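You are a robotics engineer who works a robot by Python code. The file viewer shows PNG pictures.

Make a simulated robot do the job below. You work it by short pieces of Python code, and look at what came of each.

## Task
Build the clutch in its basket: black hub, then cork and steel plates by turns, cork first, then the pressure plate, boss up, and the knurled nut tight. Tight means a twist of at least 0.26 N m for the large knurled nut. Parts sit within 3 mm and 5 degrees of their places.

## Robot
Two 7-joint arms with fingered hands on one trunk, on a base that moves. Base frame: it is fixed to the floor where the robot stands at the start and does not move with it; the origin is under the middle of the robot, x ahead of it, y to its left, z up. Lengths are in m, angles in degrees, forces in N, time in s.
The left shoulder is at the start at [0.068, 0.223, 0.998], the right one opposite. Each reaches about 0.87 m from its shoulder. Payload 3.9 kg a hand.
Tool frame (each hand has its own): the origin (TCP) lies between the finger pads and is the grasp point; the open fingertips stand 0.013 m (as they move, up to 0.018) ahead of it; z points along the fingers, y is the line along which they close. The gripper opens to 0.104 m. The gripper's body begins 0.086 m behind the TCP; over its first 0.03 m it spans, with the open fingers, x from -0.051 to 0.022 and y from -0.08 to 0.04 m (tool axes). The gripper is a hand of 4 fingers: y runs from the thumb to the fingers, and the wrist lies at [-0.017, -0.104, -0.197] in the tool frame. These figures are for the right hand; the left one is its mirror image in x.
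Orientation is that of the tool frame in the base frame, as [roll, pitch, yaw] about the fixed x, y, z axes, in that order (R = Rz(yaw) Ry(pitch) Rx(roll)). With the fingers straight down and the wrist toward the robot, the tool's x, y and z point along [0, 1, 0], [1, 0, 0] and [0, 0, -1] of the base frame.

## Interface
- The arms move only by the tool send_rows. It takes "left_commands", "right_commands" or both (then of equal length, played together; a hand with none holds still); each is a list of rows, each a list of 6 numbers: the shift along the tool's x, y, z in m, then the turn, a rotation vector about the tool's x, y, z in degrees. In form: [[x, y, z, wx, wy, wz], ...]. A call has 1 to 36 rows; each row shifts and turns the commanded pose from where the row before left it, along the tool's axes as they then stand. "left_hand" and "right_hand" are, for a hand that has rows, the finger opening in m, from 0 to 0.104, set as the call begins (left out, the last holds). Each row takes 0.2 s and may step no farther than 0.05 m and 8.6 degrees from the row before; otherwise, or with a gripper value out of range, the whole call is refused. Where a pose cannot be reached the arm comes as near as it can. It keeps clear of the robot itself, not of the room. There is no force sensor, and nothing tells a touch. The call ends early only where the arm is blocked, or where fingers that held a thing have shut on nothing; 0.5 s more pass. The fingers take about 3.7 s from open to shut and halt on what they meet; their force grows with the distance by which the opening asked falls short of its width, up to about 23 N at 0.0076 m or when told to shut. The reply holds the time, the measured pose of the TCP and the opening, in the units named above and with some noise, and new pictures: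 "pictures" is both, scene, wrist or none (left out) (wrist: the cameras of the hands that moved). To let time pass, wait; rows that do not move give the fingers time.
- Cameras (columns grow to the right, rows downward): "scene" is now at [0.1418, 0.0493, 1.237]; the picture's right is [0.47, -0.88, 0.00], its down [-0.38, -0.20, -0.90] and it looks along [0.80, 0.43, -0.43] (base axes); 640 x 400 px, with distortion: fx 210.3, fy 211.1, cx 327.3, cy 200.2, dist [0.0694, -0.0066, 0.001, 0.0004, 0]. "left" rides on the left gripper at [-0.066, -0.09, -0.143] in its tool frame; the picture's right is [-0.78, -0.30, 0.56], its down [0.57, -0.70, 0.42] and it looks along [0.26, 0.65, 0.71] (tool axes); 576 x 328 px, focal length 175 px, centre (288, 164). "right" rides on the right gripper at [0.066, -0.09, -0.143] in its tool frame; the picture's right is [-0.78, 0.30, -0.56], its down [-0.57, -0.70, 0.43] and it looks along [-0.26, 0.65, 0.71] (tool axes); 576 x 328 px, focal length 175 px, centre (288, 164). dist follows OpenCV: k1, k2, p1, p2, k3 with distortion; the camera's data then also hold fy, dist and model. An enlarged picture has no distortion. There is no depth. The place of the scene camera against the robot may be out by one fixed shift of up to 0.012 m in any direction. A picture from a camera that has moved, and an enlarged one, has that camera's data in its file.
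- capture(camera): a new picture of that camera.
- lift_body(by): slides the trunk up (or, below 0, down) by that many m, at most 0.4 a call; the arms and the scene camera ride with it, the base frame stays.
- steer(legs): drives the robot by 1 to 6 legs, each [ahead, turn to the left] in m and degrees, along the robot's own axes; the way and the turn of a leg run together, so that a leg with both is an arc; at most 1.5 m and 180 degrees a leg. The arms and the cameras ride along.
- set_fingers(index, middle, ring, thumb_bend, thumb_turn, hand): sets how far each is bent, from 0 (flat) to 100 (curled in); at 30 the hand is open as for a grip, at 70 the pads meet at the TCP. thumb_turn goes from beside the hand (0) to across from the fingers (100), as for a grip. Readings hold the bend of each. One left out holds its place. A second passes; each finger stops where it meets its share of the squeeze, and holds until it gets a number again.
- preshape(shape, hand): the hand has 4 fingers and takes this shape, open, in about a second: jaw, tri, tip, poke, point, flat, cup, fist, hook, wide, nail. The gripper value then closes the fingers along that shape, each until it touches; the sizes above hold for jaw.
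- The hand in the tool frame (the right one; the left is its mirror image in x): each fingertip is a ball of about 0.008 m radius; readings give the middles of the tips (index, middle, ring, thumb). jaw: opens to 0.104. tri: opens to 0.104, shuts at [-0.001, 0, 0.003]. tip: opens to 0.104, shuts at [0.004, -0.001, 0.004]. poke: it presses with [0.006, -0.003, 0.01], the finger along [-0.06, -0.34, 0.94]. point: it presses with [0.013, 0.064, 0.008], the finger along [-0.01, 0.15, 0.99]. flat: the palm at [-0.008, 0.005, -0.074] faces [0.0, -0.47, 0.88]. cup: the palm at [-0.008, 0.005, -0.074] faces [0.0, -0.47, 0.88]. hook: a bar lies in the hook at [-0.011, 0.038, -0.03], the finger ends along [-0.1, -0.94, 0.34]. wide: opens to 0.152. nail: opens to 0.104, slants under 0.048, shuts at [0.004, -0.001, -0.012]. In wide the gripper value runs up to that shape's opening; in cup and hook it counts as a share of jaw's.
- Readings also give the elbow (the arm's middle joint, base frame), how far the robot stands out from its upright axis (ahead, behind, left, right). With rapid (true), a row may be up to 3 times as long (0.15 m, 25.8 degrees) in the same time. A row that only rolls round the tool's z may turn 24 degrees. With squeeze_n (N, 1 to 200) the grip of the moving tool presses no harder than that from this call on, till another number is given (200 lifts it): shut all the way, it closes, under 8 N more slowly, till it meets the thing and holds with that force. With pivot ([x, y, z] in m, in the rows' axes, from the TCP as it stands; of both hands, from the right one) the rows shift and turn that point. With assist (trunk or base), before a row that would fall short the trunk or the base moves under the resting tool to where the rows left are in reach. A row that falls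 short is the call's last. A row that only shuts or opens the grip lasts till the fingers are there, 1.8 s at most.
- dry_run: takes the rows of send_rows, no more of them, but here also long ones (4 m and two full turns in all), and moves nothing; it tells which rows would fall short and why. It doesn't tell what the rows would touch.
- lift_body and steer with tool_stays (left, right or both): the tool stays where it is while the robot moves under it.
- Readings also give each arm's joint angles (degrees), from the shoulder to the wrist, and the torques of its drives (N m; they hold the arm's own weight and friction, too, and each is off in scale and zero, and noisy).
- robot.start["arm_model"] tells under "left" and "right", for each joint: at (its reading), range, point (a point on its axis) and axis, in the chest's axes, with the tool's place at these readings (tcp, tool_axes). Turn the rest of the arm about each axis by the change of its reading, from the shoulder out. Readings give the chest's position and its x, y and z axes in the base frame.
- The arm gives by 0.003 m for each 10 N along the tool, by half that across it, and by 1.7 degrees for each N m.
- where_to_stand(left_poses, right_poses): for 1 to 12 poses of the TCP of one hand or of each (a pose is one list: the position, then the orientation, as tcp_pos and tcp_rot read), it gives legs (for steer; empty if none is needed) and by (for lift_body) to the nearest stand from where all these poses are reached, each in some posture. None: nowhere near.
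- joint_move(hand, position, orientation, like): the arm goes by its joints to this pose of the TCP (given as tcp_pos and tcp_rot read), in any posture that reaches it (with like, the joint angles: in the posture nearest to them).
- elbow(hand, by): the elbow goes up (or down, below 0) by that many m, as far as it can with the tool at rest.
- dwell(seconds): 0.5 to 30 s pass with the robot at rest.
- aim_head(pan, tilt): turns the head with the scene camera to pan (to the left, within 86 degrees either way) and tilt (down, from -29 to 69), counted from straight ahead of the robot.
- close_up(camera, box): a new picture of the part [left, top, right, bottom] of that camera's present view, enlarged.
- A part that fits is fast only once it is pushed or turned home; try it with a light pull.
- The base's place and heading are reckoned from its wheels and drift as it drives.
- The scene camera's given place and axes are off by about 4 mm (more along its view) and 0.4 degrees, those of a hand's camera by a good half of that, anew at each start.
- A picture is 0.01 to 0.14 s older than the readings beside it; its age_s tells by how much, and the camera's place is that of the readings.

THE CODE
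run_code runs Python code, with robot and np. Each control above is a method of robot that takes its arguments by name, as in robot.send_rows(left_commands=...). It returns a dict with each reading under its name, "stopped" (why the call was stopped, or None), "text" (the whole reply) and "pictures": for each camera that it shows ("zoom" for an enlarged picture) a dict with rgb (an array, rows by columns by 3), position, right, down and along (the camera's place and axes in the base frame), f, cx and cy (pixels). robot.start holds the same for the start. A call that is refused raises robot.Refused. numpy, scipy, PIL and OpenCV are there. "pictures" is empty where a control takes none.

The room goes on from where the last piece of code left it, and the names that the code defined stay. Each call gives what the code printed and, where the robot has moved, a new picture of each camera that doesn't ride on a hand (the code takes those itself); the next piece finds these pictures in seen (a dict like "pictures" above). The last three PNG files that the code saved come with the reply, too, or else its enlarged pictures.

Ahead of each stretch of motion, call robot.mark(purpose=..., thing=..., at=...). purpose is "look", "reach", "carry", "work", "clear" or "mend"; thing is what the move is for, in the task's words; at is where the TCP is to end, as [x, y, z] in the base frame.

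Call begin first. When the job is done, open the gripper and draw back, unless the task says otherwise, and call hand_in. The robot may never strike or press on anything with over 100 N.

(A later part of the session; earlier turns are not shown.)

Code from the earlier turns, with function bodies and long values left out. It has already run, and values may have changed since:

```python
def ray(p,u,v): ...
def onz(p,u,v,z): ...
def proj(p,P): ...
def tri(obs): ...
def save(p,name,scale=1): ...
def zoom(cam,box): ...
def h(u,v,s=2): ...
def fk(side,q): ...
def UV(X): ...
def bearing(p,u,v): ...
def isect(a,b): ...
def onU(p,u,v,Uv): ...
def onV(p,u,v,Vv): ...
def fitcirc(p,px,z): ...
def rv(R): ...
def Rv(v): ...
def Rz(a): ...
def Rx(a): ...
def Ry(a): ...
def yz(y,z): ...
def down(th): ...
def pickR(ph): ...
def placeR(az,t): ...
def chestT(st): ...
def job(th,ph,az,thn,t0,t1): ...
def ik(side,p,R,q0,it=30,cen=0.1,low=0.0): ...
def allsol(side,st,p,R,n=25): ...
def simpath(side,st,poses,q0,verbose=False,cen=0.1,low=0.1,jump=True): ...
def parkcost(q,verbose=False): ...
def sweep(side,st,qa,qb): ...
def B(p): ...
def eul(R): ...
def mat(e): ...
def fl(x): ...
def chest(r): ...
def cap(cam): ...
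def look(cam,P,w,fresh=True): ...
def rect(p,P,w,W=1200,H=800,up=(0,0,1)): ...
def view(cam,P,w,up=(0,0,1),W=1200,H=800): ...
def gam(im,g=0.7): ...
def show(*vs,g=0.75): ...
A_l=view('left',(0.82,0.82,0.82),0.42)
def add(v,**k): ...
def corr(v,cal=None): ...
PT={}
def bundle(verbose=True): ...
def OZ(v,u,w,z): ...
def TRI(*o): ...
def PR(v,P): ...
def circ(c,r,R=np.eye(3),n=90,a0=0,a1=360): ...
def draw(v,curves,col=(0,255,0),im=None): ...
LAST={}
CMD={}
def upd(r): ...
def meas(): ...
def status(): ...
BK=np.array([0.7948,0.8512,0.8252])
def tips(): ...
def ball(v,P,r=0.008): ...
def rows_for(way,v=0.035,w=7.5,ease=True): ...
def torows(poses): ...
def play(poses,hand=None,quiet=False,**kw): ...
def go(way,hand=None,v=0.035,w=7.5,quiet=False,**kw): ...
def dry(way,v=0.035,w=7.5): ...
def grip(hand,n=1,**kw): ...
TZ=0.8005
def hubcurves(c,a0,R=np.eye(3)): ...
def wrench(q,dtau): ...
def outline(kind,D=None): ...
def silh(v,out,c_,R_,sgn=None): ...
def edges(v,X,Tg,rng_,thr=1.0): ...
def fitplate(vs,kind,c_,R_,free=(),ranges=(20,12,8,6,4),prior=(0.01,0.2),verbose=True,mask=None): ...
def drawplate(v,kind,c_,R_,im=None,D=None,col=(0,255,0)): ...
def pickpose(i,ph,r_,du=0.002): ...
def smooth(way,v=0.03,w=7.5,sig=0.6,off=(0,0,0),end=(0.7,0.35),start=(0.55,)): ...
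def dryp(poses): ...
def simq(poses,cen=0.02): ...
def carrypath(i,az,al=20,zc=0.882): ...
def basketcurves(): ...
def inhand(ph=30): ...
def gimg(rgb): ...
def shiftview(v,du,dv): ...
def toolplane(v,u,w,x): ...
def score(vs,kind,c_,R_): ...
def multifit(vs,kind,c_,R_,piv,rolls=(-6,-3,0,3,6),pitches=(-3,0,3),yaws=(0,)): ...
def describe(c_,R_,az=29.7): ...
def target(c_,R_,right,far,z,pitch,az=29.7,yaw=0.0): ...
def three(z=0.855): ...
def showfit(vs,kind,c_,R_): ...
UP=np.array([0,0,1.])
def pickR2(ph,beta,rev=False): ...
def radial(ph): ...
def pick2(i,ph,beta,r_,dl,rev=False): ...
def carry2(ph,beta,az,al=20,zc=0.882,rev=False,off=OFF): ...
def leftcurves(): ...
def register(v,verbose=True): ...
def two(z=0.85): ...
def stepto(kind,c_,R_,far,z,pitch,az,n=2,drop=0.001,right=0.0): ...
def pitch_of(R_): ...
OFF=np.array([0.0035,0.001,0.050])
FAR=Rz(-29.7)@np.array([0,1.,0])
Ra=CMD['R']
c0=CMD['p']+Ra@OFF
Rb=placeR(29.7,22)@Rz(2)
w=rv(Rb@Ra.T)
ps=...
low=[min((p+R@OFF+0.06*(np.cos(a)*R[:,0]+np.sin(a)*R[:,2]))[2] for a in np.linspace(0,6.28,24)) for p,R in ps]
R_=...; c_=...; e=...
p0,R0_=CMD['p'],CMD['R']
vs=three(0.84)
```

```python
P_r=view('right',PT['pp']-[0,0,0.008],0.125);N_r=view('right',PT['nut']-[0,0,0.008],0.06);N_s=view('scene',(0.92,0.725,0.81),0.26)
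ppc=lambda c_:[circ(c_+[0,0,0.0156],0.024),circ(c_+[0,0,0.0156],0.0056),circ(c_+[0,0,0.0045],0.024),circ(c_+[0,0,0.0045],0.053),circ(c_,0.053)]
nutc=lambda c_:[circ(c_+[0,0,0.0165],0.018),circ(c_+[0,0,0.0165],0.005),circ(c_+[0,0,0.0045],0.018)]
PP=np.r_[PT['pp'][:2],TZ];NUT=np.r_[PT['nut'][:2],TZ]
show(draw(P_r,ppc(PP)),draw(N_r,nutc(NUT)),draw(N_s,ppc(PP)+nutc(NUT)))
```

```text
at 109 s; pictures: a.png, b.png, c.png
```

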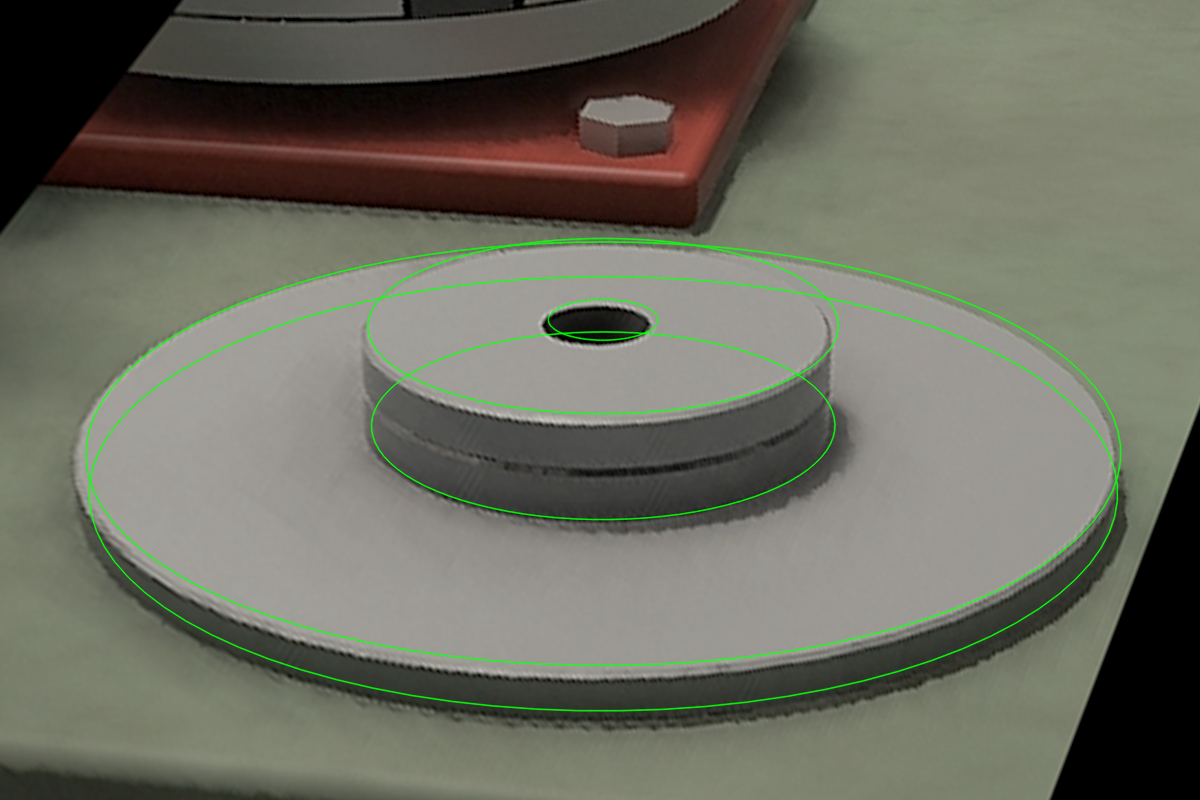

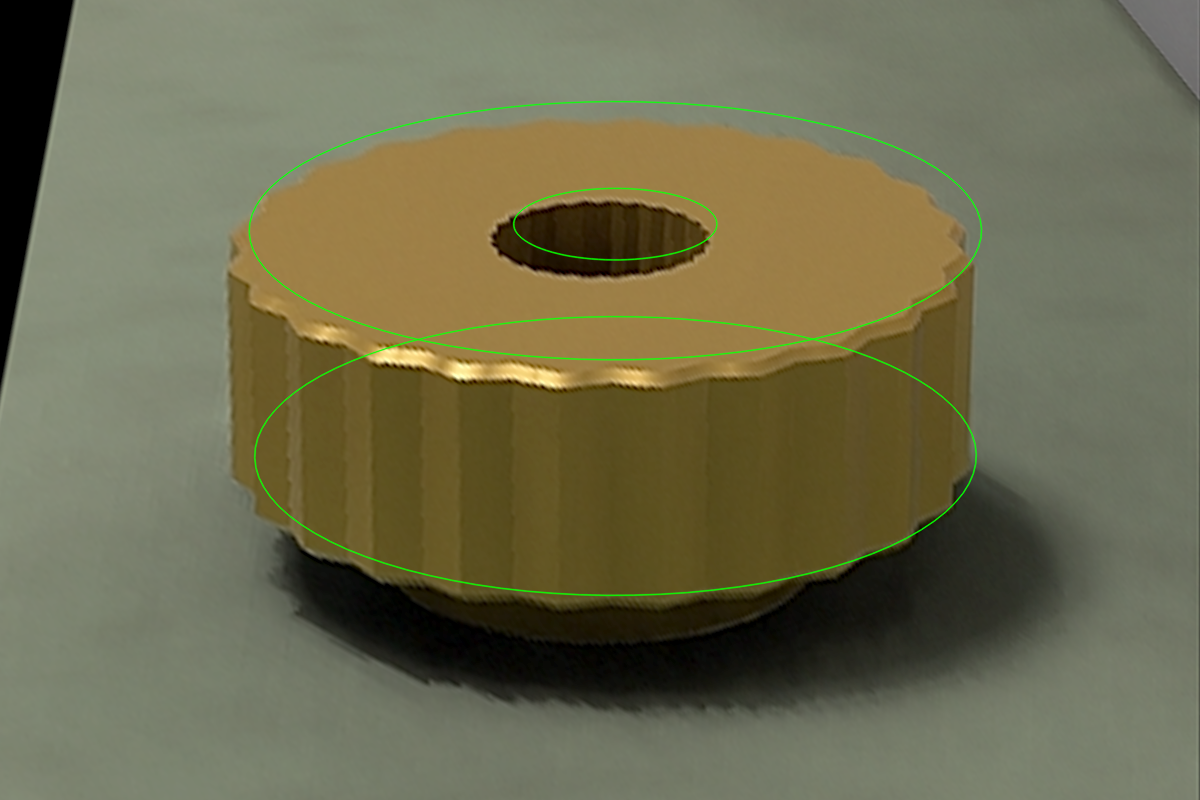

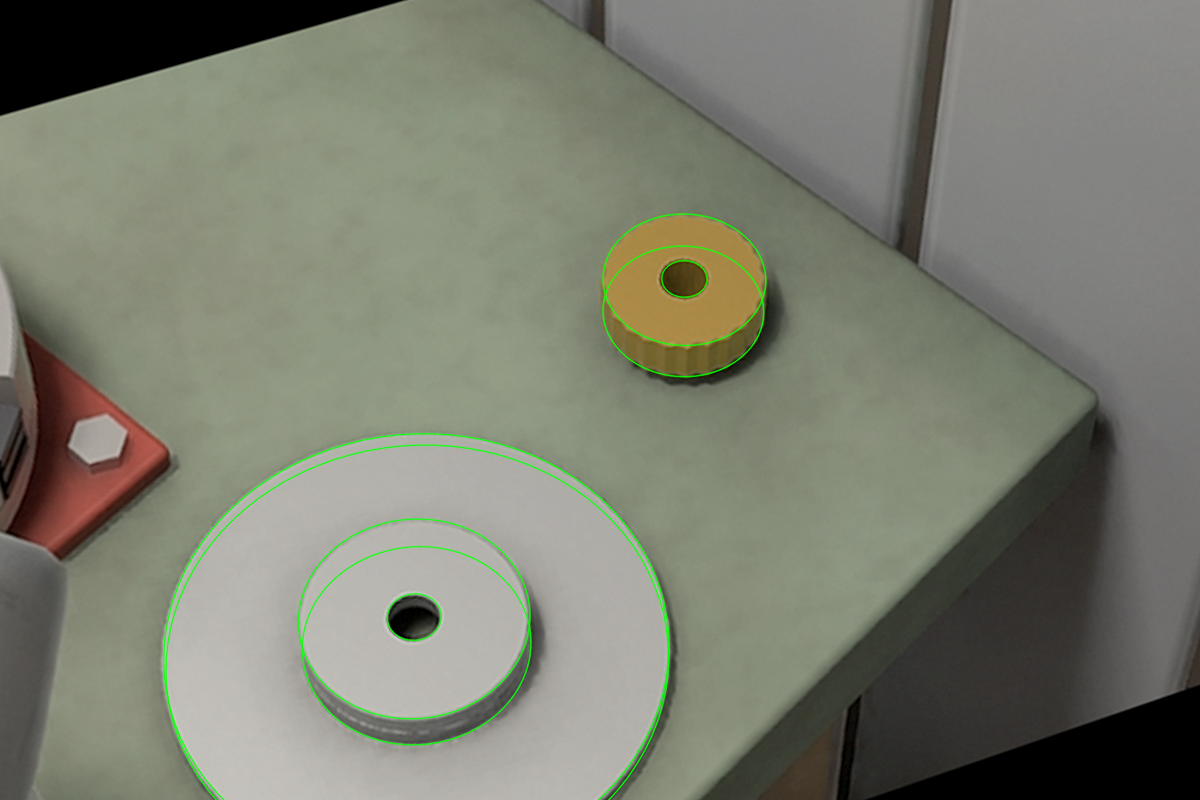

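```python
print('table right edge',OZ(N_s,1097,398,TZ),OZ(N_s,800,183,TZ))
print('wall seam',UV(isect(bearing(corr(N_s),924,150),bearing(corr(A_l),878,45))),UV(isect(bearing(corr(N_s),597,20),bearing(corr(A_l),638,30))))
pg=np.r_[PP[:2],0.8172];Rg=down(80)
p0,R0_=CMD['p'],CMD['R'];w=rv(Rg@R0_.T);print(np.degrees(w))
ps=smooth([(p0+[0.01,-0.01,0.02],Rv(0.15*w)@R0_),(pg+[-0.005,0.003,0.06],Rv(0.97*w)@R0_),(pg+[0,0,0.03],Rg),(pg+[0,0,0.004],Rg)],v=0.025,end=(0.8,0.6,0.4,0.2))
dryp(ps);print(simq(ps)[::3])
def lin(a,b,n): 
    w=rv(b[1]@a[1].T);return [(a[0]+(b[0]-a[0])*k/n,Rv(w*k/n)@a[1]) for k in range(1,n+1)]
seq=[ps[-1],(np.r_[BK[:2],0.86],down(90)),(np.r_[NUT[:2],0.815],down(28)),(np.r_[BK[:2],0.88],down(28)),(np.r_[BK[:2],0.88],down(-20)),(np.r_[BK[:2],0.88],down(60)),(np.r_[BK[:2],0.88],down(120)),(np.r_[BK[:2],0.88],down(180))]
full=ps+sum([lin(a,b,10) for a,b in zip(seq[:-1],seq[1:])],[])
print(simq(full)[len(ps)+4::5])
```

```text
table right edge [1.0077 0.6538 0.8005] [1.0088 0.7416 0.8005]
wall seam [1.018  0.7147 0.    ] [1.0169 0.813  0.    ]
[-66.8719 -46.0886 111.6636]
23 every row is in reach
[[  75.     52.   -109.    128.     30.    -69.    -59.      0.      0.43    0.82    1.22]
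 [  73.     52.    -99.    127.     40.    -70.    -46.      0.      0.43    0.82    1.22]
 [  69.     49.    -92.    123.     45.    -68.    -31.      0.      0.43    0.81    1.2 ]
 [  64.     48.    -85.    120.     46.    -65.    -16.      0.      0.43    0.81    1.18]
 [  59.     46.    -80.    118.     45.    -62.     -0.      0.      0.43    0.8     1.15]
 [  52.     45.    -75.    116.     41.    -59.     17.      0.      0.42    0.79    1.12]
 [  43.     41.    -70.    113.     32.    -56.     35.      0.      0.41    0.77    1.09]
 [  39.     38.    -71.    107.     27.    -51.     38.      0.      0.41    0.75    1.06]]
[[  43.     49.    -70.    108.     43.    -44.     24.      0.      0.38    0.78    1.11]
 [  49.     57.    -69.    105.     65.    -39.      4.      0.      0.36    0.8     1.15]
 [  42.     35.    -68.     98.     22.    -58.     54.      0.      0.43    0.76    1.07]
 [  45.      6.    -70.     73.      7.    -77.     85.      0.      0.55    0.68    1.04]
 [  39.     24.    -64.     95.      8.    -81.     79.      0.      0.47    0.72    1.04]
 [  33.     40.    -56.    109.     14.    -79.     73.      0.      0.38    0.74    1.05]
 [  34.     30.    -56.    102.      8.    -96.     91.      0.      0.43    0.73    1.04]
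 [  36.     20.    -53.     92.      6.   -110.    107.      0.      0.47    0.71    1.03]
 [  33.     37.    -56.    107.     11.    -85.     80.      0.      0.4     0.74    1.05]
 [  36.     50.    -57.    111.     32.    -57.     43.      0.      0.35    0.77    1.09]
 [  45.     56.    -62.    106.     65.    -45.      2.      0.      0.35    0.79    1.14]
 [  52.     51.    -60.     93.     96.    -56.    -46.      0.      0.39    0.8     1.15]
 [  58.     41.    -59.     76.    107.    -77.    -79.      0.      0.45    0.8     1.15]
 [  65.     30.    -62.     60.    107.    -95.   -107.      0.      0.51    0.79    1.16]]
at 109 s; pictures: scene
```

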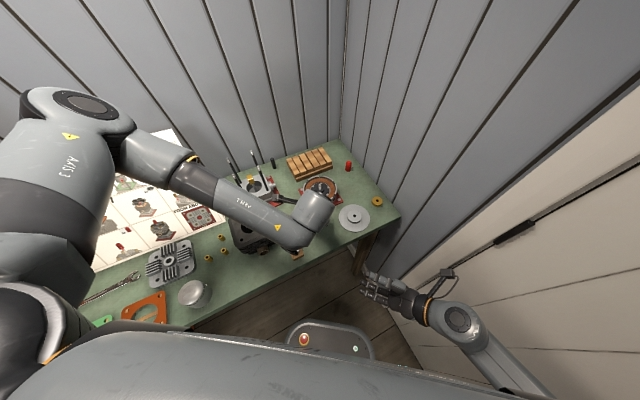

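```python
robot.mark(purpose='reach',thing='pressure plate',at=fl(B(pg)))
play(ps,hand=0.06)
T=tips();print(T)
def rview(P,w):
    v=view('right',P,w);d=np.linalg.norm(B(P)-v['position']);v['position']=v['position']+0.0008*v['right']-0.0006*v['down'];return v
v1=rview(PP+[0,0,0.02],0.13);v2=view('left',PP+[0,0,0.012],0.13)
show(*[draw(v,[ball(v,t) for t in T]+ppc(PP)[:2]) for v in (v1,v2)],g=0.6)
```

```text
stopped None t 114.1 tcp [0.8584 0.7187 0.8192] dp mm [-0.4 -0.4 -2. ] drot [-0.1  -0.02 -0.1 ] gap 0.0579
  q [39.4, 38.2, -72.6, 106.9, 25.8, -50.2, 39.1] tau [12.25, 2.35, 7.76, 4.65, -1.2, 0.72, -0.07] elb [0.4059 0.7568 1.0676] chest [0.6289, 0.1282, 1.2388]
  tips [[-0.0099, 0.0367, 0.0039], [0.0107, 0.0388, 0.0041], [0.0294, -0.0073, -0.0538], [0.0003, -0.0386, 0.0036]] bend [47.0, 47.0, 95.0, 49.0, 100.0]
[[0.8963 0.7152 0.8153]
 [0.8948 0.7359 0.8151]
 [0.8462 0.7465 0.8729]
 [0.8204 0.7123 0.8156]]
at 114 s; pictures: scene, a.png, b.png
```

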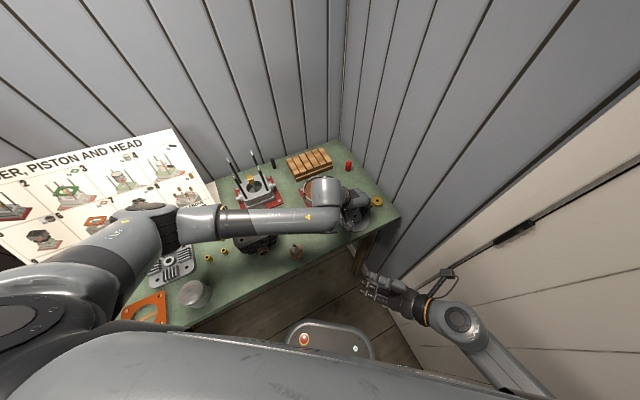

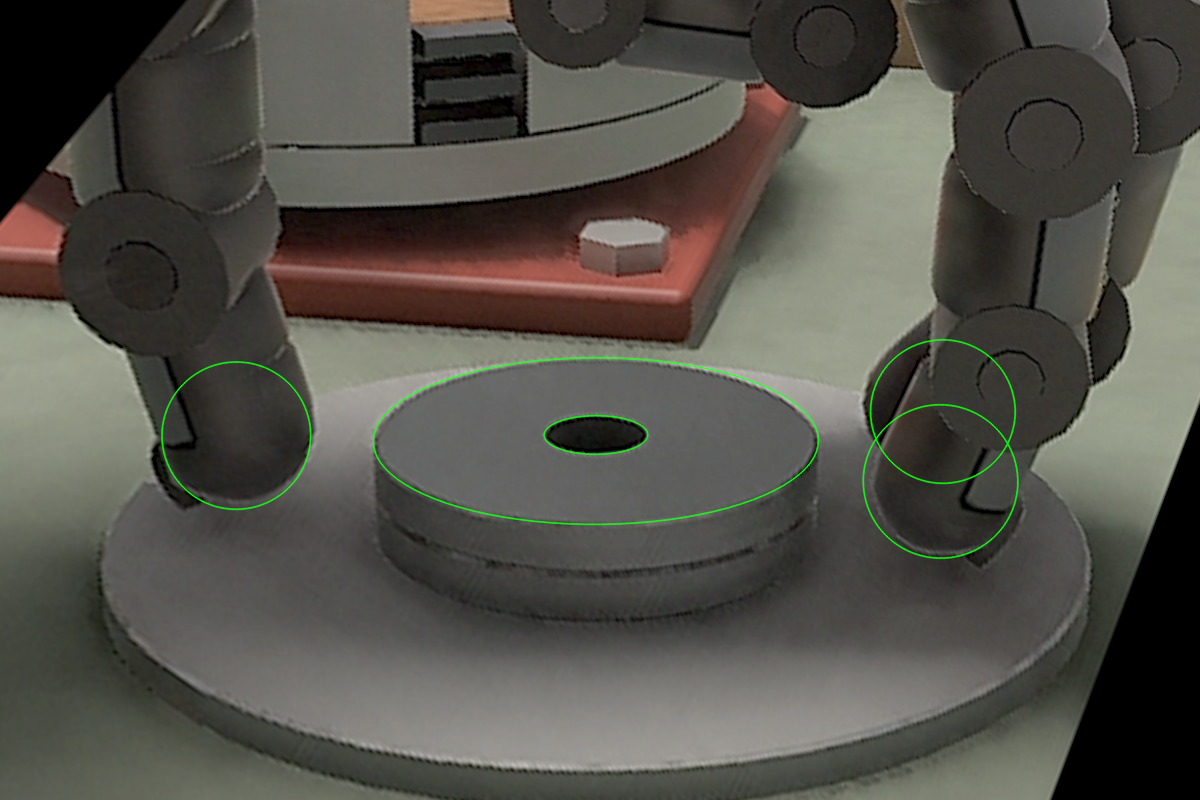

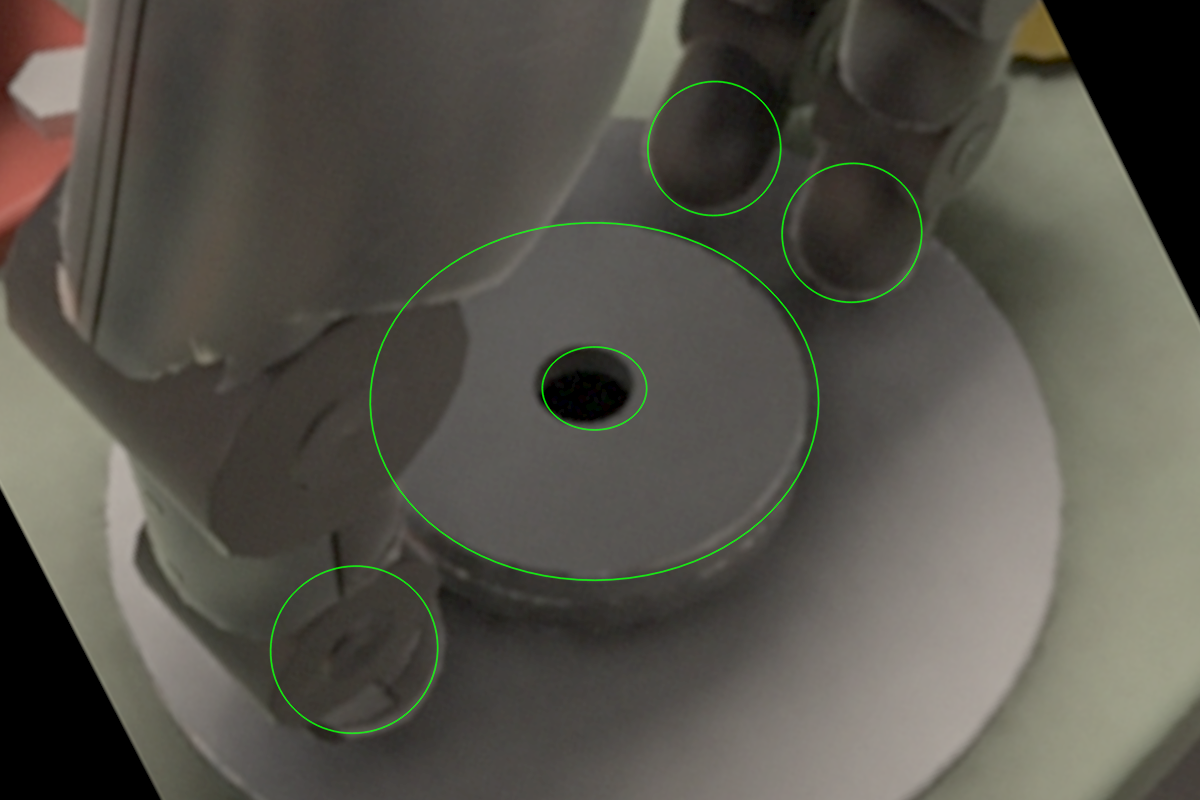

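```python
pg=np.r_[PP[:2],0.8180]+[-0.0003,0.0003,0]
play([(pg,Rg)],hand=0.053,quiet=True)
grip(0.0,squeeze_n=14)
T=tips();print(T)
v1=rview(PP+[0,0,0.02],0.13);v2=view('left',PP+[0,0,0.012],0.13)
show(*[draw(v,[ball(v,t) for t in T]+ppc(PP)[:2]) for v in (v1,v2)],g=0.6)
```

```text
stopped None t 115.5 tcp [0.8582 0.7178 0.8178] dp mm [-0.3 -1.6 -0.2] drot [-0.12  0.08 -0.1 ] gap 0.0419
  q [39.3, 38.0, -72.7, 106.4, 25.8, -50.0, 39.0] tau [12.59, 2.07, 7.52, 4.15, -1.07, 0.4, -0.07] elb [0.4065 0.7556 1.065 ] chest [0.6288, 0.128, 1.2388]
  tips [[-0.0089, 0.0283, 0.0032], [0.0108, 0.0305, 0.0032], [0.0299, -0.0073, -0.0604], [0.0002, -0.0269, 0.0033]] bend [54.0, 53.0, 100.0, 55.0, 100.0]
[[0.8876 0.7138 0.8146]
 [0.8864 0.7336 0.8145]
 [0.846  0.7461 0.8782]
 [0.8317 0.7133 0.8145]]
at 115 s; pictures: scene, a.png, b.png
```

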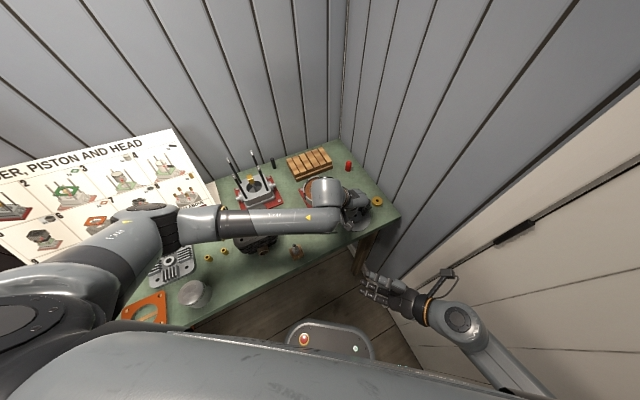

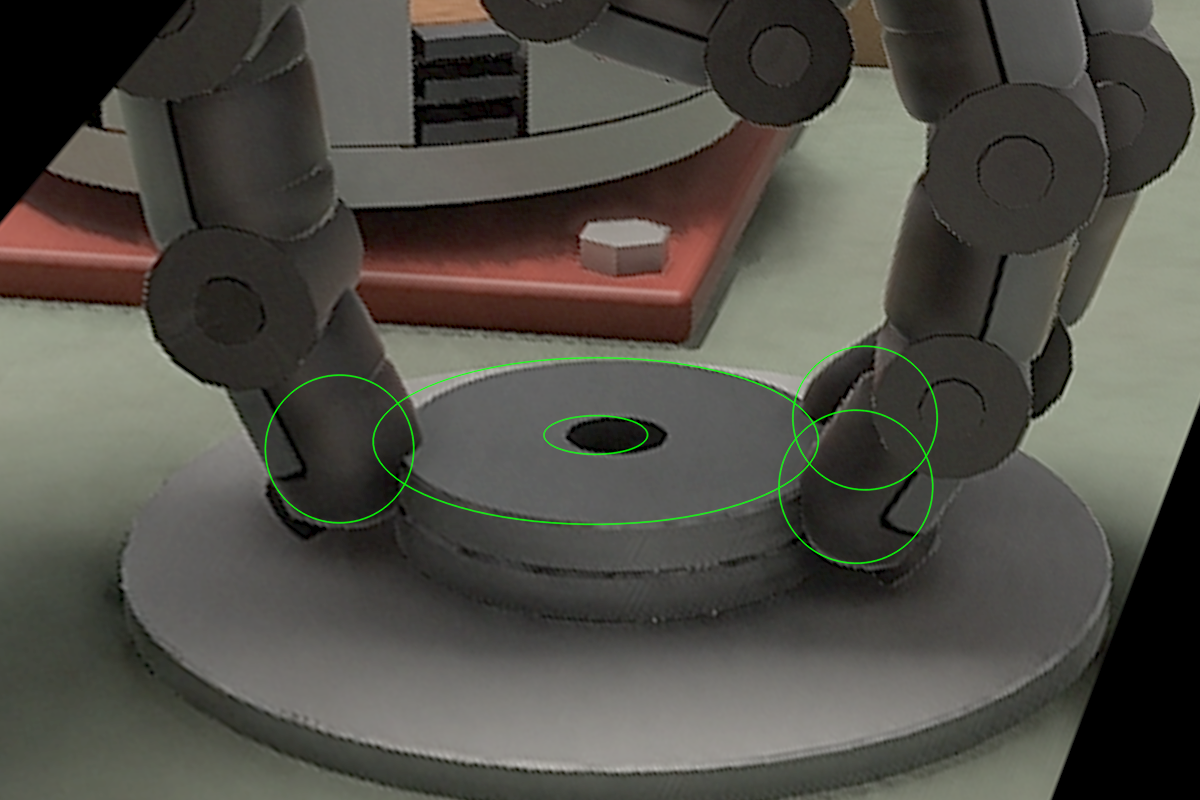

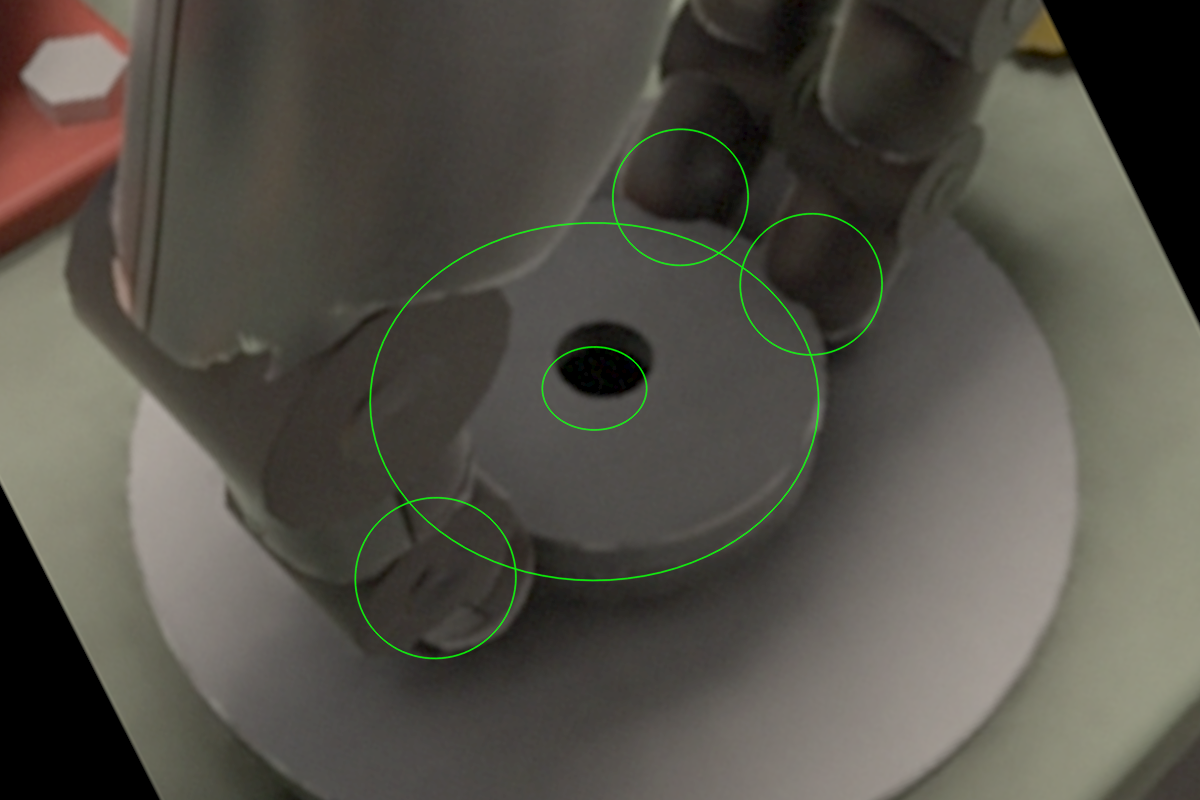

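```python
robot.mark(purpose='carry',thing='pressure plate',at=fl(B(np.r_[BK[:2],0.858]-[0.0026,0,0])))
play([(pg+0.003*UP,Rg),(pg+0.009*UP,Rg),(pg+0.016*UP,Rg)])
cpp=PP+[0.0022,0.0006,0.016]
v1=rview(cpp+[0,0,0.015],0.14);show(draw(v1,ppc(cpp)),g=0.6)
```

```text
stopped None t 116.5 tcp [0.8591 0.7183 0.8334] dp mm [ 0.6 -1.1 -0.6] drot [-0.08 -0.12 -0.1 ] gap 0.0416
  q [40.1, 38.9, -71.8, 108.6, 26.9, -51.6, 39.0] tau [13.82, 2.24, 8.26, 5.37, -1.27, 0.67, -0.03] elb [0.4061 0.7586 1.0676] chest [0.6292, 0.1284, 1.2388]
  tips [[-0.0091, 0.0292, 0.004], [0.0108, 0.0305, 0.0032], [0.03, -0.0048, -0.0643], [-0.0003, -0.0261, 0.0013]] bend [54.0, 53.0, 100.0, 55.0, 100.0]
at 117 s; pictures: scene, a.png
```

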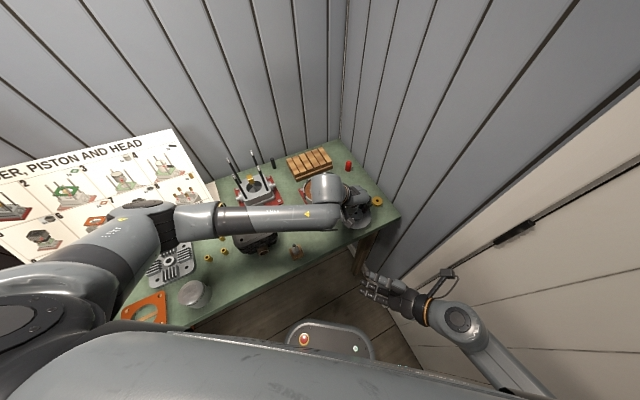

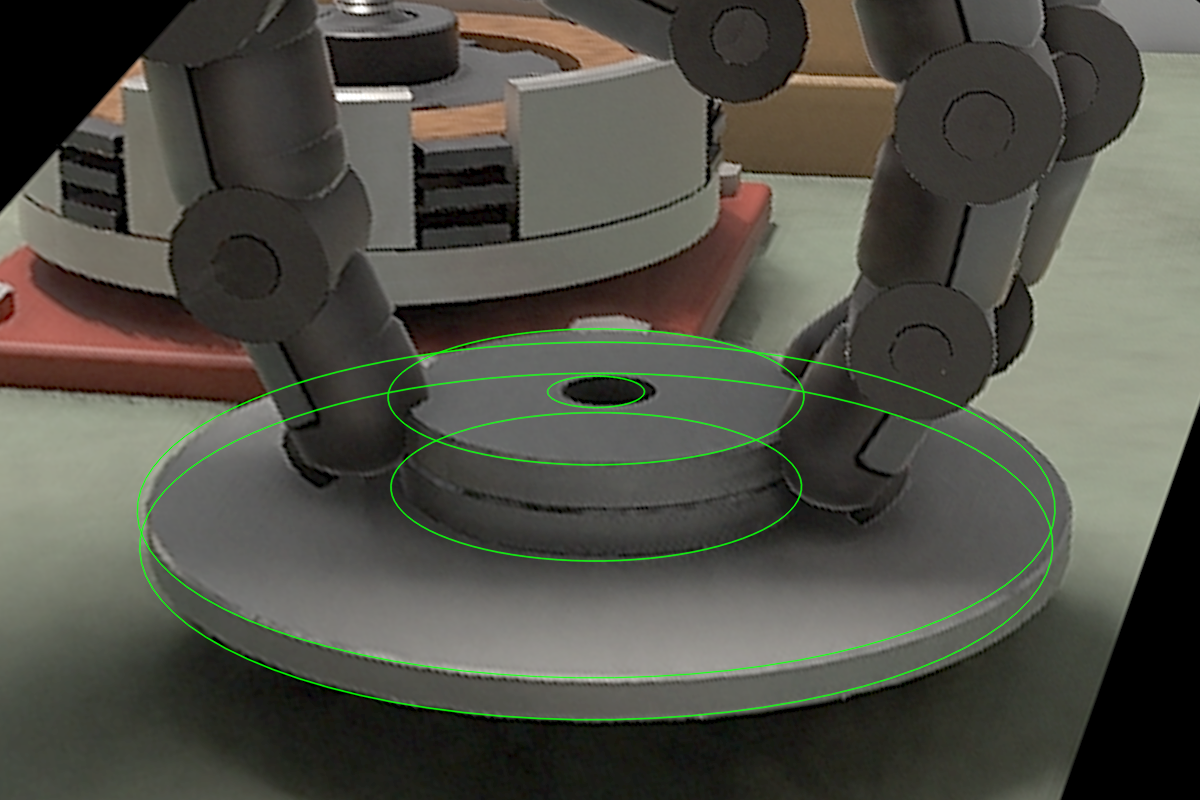

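```python
Rp=down(90);pt=np.r_[BK[:2],0.879]-0.004*Rp[:,1]-0.0005*Rp[:,0]
ps=smooth([(CMD['p']+[-0.006,0.012,0.058],Rg),(pt+[0.004,-0.008,0.021],Rp),(pt,Rp)],v=0.022,sig=0.5,end=(0.7,0.5,0.25))
print(np.array([np.r_[np.linalg.norm((p-pt)[:2]),p[2]-0.0175] for p,R in ps]).T)
play(ps)
vs=[register(v) for v in (view('right',np.r_[BK[:2],0.855],0.16),view('scene',np.r_[BK[:2],0.85],0.19))]+[view('left',np.r_[BK[:2],0.87],0.1)]
cpp=np.r_[BK[:2],0.8615]
show(*[draw(v,ppc(cpp)) for v in vs],g=0.6)
```

```text
[[0.1467 0.1422 0.1362 0.1195 0.0995 0.0795 0.0595 0.0395 0.0195 0.0073 0.0021 0.    ]
 [0.8272 0.8468 0.8658 0.8752 0.8768 0.8781 0.8793 0.8806 0.8808 0.8746 0.8661 0.8615]]
stopped None t 119.3 tcp [0.7902 0.851  0.8779] dp mm [-0.6 -1.4 -1.1] drot [-0.  -0.2 -0.2] gap 0.0416
  q [47.6, 58.5, -65.7, 107.7, 65.9, -41.5, 3.5] tau [15.46, 6.87, 9.85, 2.31, -0.97, 1.04, -0.03] elb [0.3492 0.7939 1.1506] chest [0.6283, 0.1278, 1.2355]
  tips [[-0.0091, 0.0292, 0.004], [0.0104, 0.0311, 0.0026], [0.03, -0.0048, -0.0643], [-0.0003, -0.0261, 0.0013]] bend [54.0, 53.0, 100.0, 55.0, 100.0]
reg right -1 -2 mm [-0.13 -0.27]
reg scene 0 0 mm [0. 0.]
at 119 s; pictures: scene, a.png, b.png, c.png
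```

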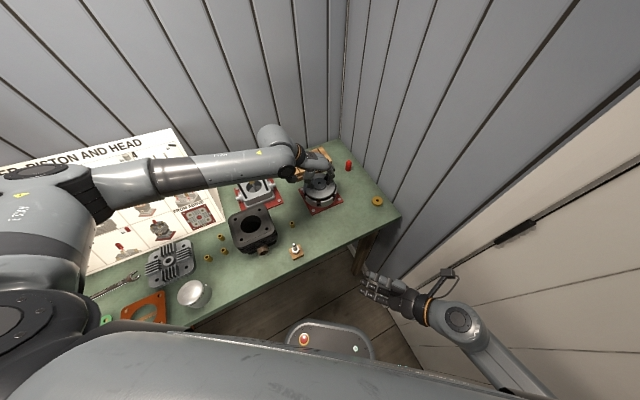

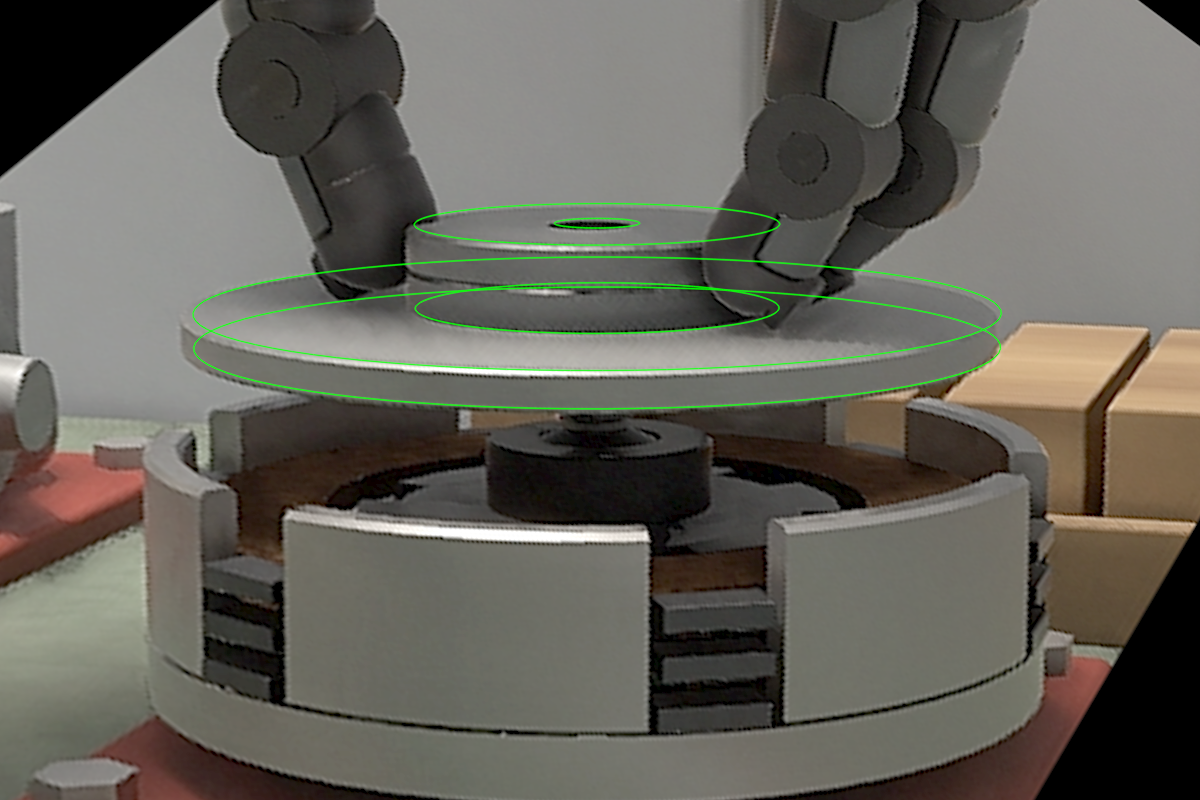

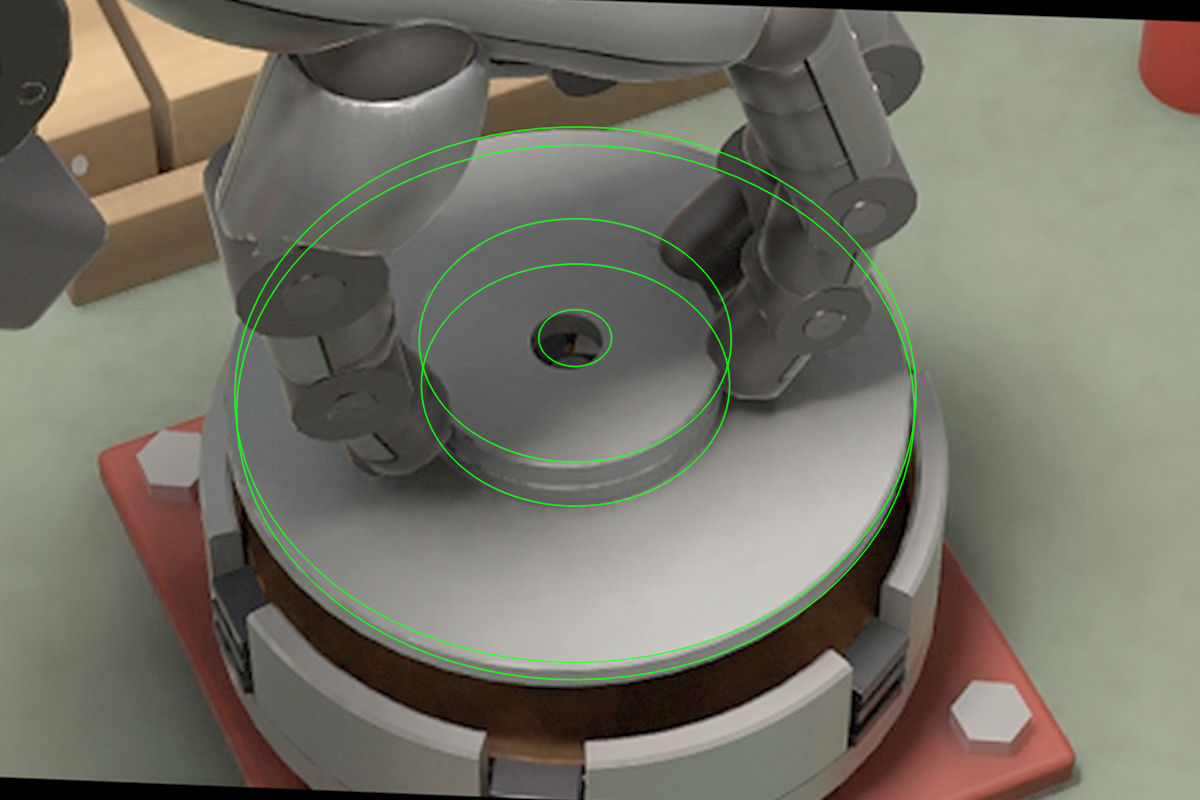

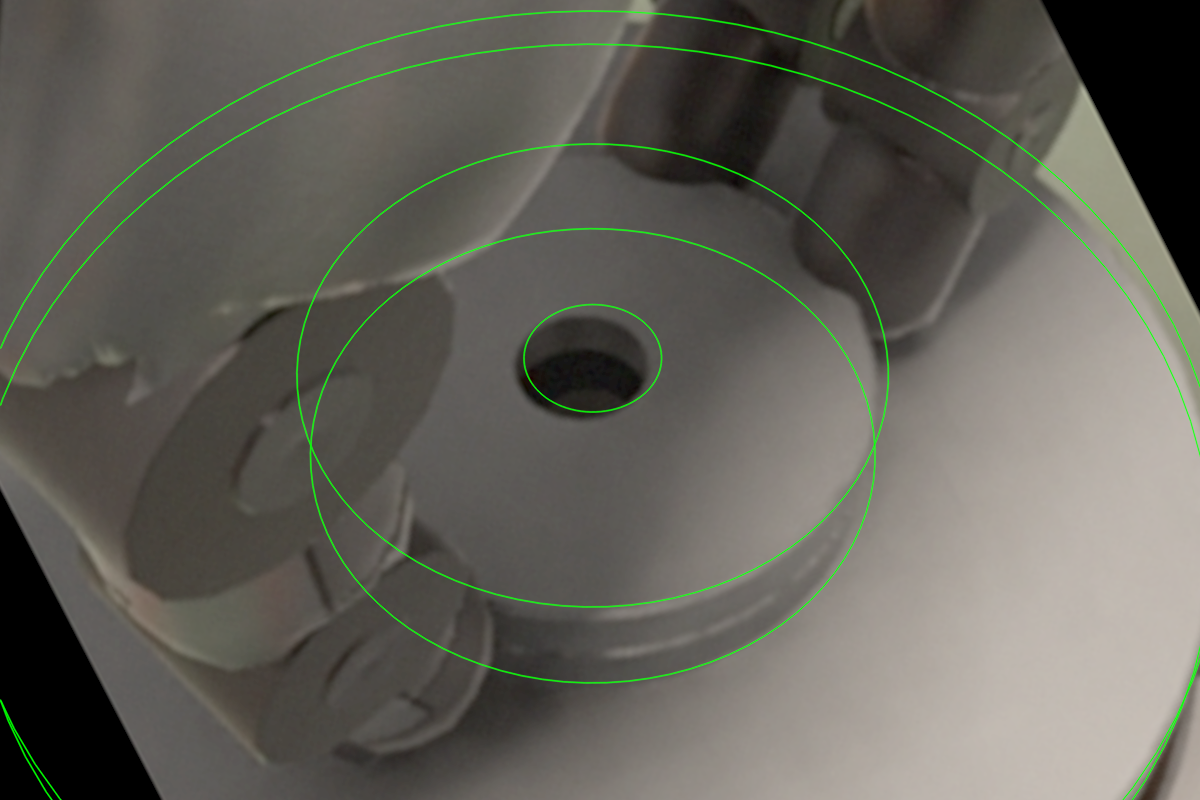

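```python
X,e=TRI((vs[0],590,225),(vs[1],567,341.5));print(X-BK,e)
d=np.r_[(BK-X)[:2],0];p0=CMD['p']+d;dz=X[2]-0.0156-0.8404
tau0=np.array(LAST['left_joint torques'])
play([(p0-0.001*UP,Rp)]+[(p0-z_*UP,Rp) for z_ in (0.004,0.008,0.013,dz-0.003,dz)])
print(wrench(LAST['left_joint angles'],np.array(LAST['left_joint torques'])-tau0))
vs=[register(v) for v in (view('right',np.r_[BK[:2],0.85],0.16),view('scene',np.r_[BK[:2],0.845],0.19))]
cpp=np.r_[BK[:2],0.8404]
show(*[draw(v,ppc(cpp)) for v in vs],g=0.6)
```

```text
[-0.001   0.0001  0.0522] [array([-0.8,  0.9]), array([ 1.2, -0.7])]
stopped None t 120.7 tcp [0.7922 0.8502 0.8585] dp mm [ 0.4 -2.   0.1] drot [ 0.1 -0.1 -0.2] gap 0.0416
  q [47.1, 56.9, -67.7, 105.3, 64.2, -39.3, 3.5] tau [14.71, 6.26, 9.95, 3.04, -1.06, 0.95, -0.01] elb [0.3572 0.7943 1.1416] chest [0.6283, 0.1278, 1.236]
  tips [[-0.0091, 0.0292, 0.004], [0.0104, 0.0311, 0.0026], [0.03, -0.0048, -0.0643], [-0.0003, -0.0261, 0.0013]] bend [54.0, 53.0, 100.0, 55.0, 100.0]
(array([ 0.6032,  2.7741, -0.1366]), array([-0.6498,  0.0281, -0.4023]))
reg right -1 -3 mm [-0.13 -0.4 ]
reg scene 0 0 mm [0. 0.]
at 121 s; pictures: scene, a.png, b.png
```

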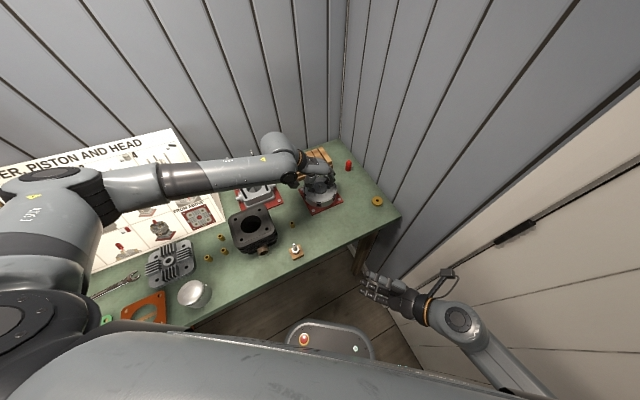

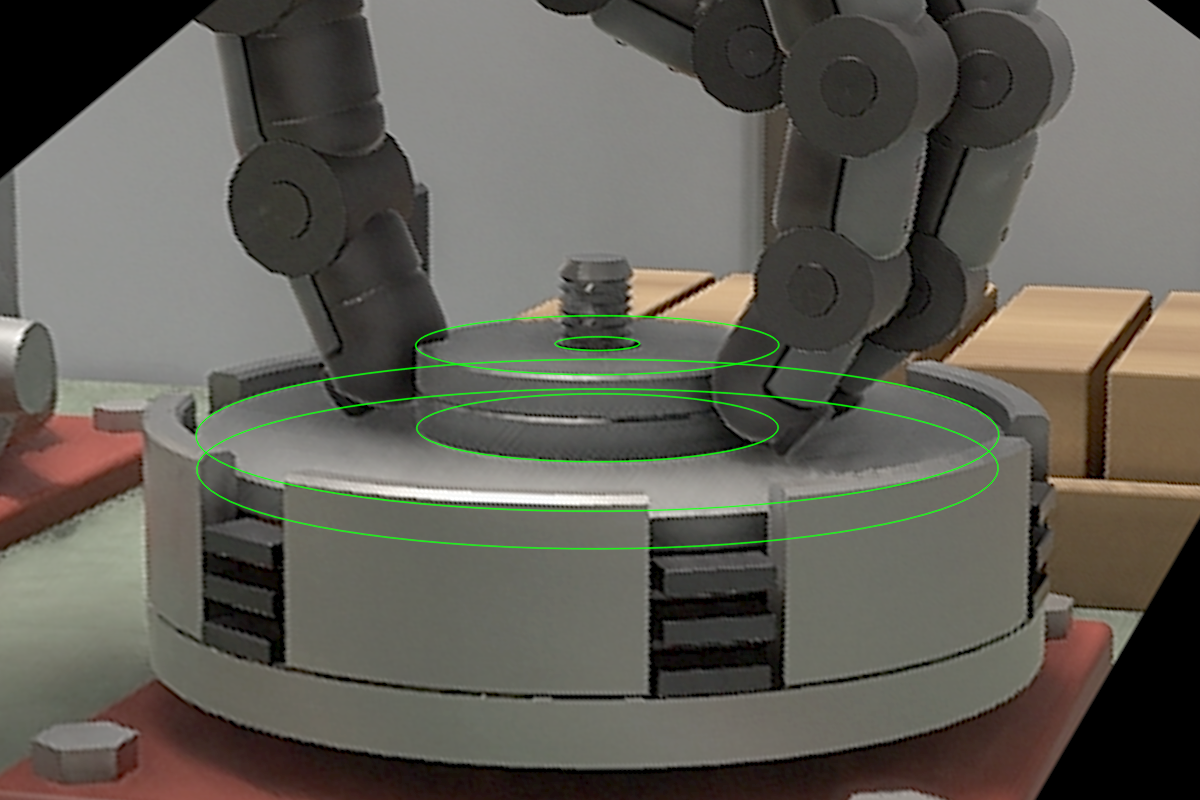

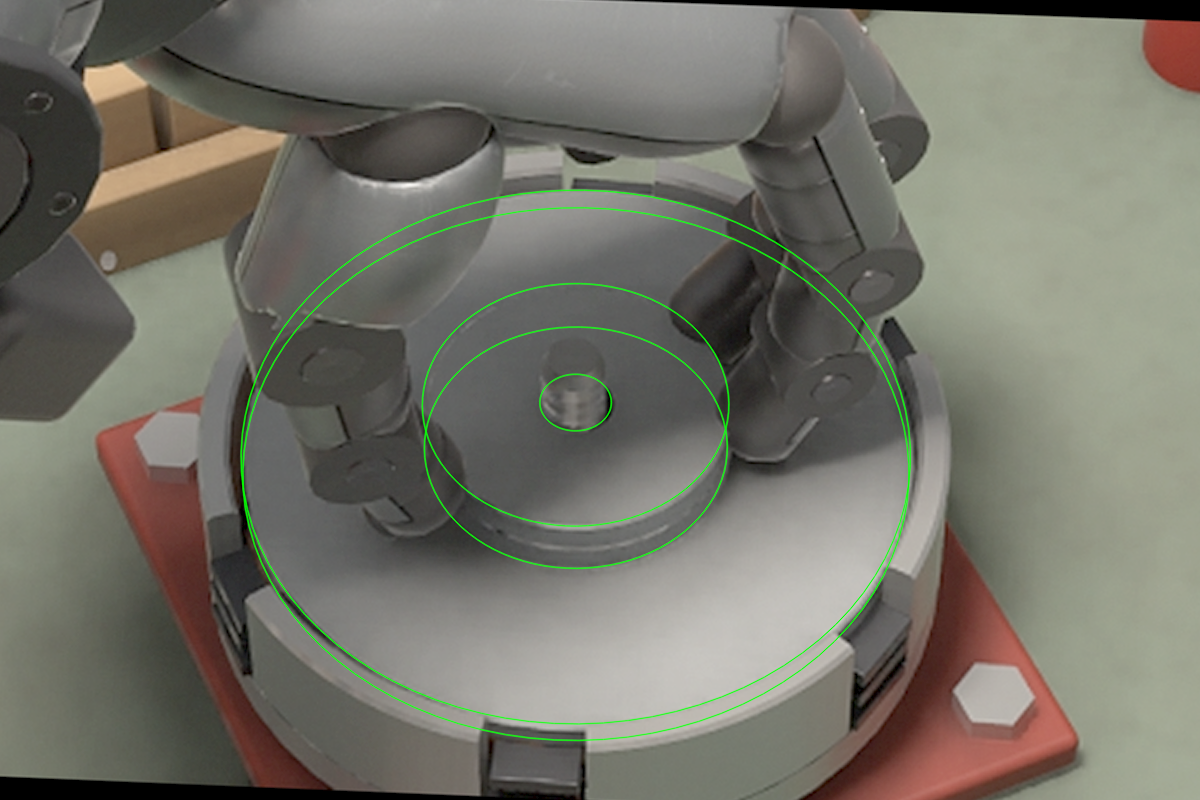

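```python
p0=CMD['p']
robot.mark(purpose='clear',thing='pressure plate',at=fl(B(p0+0.03*UP)))
play([(p0,Rp),(p0+0.001*UP,Rp),(p0+0.008*UP,Rp),(p0+0.024*UP,Rp)],hand=0.055,quiet=True)
Rg=down(30);pg=np.r_[NUT[:2],0.8165]-0.001*Rg[:,1]-0.001*Rg[:,0]
ps=smooth([(p0+[0.005,-0.003,0.04],down(86)),(pg+[-0.05,0.03,0.068],down(34)),(pg+[-0.002,0,0.045],Rg),(pg+[-0.001,0,0.02],Rg)],v=0.028,start=(0.6,))
dryp(ps)
robot.mark(purpose='reach',thing='knurled nut',at=fl(B(pg)))
play(ps,hand=0.047)
T=tips();print(T)
v1=view('scene',NUT+[0,-0.04,0.08],0.36);v2=view('left',NUT+[0,0,0.02],0.15);v3=view('right',NUT+[0,0,0.02],0.13)
wall=[np.array([[1.017,v_,z_] for v_ in (0.6,0.85)]) for z_ in (0.8,0.87)]
show(*[draw(v,[ball(v,t) for t in T]+nutc(NUT)[:2]+wall) for v in (v1,v2,v3)],g=0.6)
```

```text
12 every row is in reach
stopped None t 125.6 tcp [0.9599 0.7333 0.8372] dp mm [-0.4 -0.6  0.7] drot [-0.07  0.27 -0.3 ] gap 0.0462
  q [49.4, 10.1, -72.9, 79.2, 12.6, -79.1, 86.1] tau [14.01, -0.64, 6.86, 4.56, -1.59, 0.24, -0.02] elb [0.5493 0.7065 1.0542] chest [0.6286, 0.1288, 1.2372]
  tips [[-0.0103, 0.0308, 0.0038], [0.0116, 0.0308, 0.0043], [0.0306, -0.0069, -0.0538], [-0.0002, -0.0327, 0.0028]] bend [52.0, 52.0, 95.0, 51.0, 100.0]
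[[0.9843 0.7547 0.8333]
 [0.9654 0.7657 0.8328]
 [0.9302 0.7428 0.8911]
 [0.9435 0.7049 0.8345]]
at 126 s; pictures: scene, a.png, b.png, c.png
```

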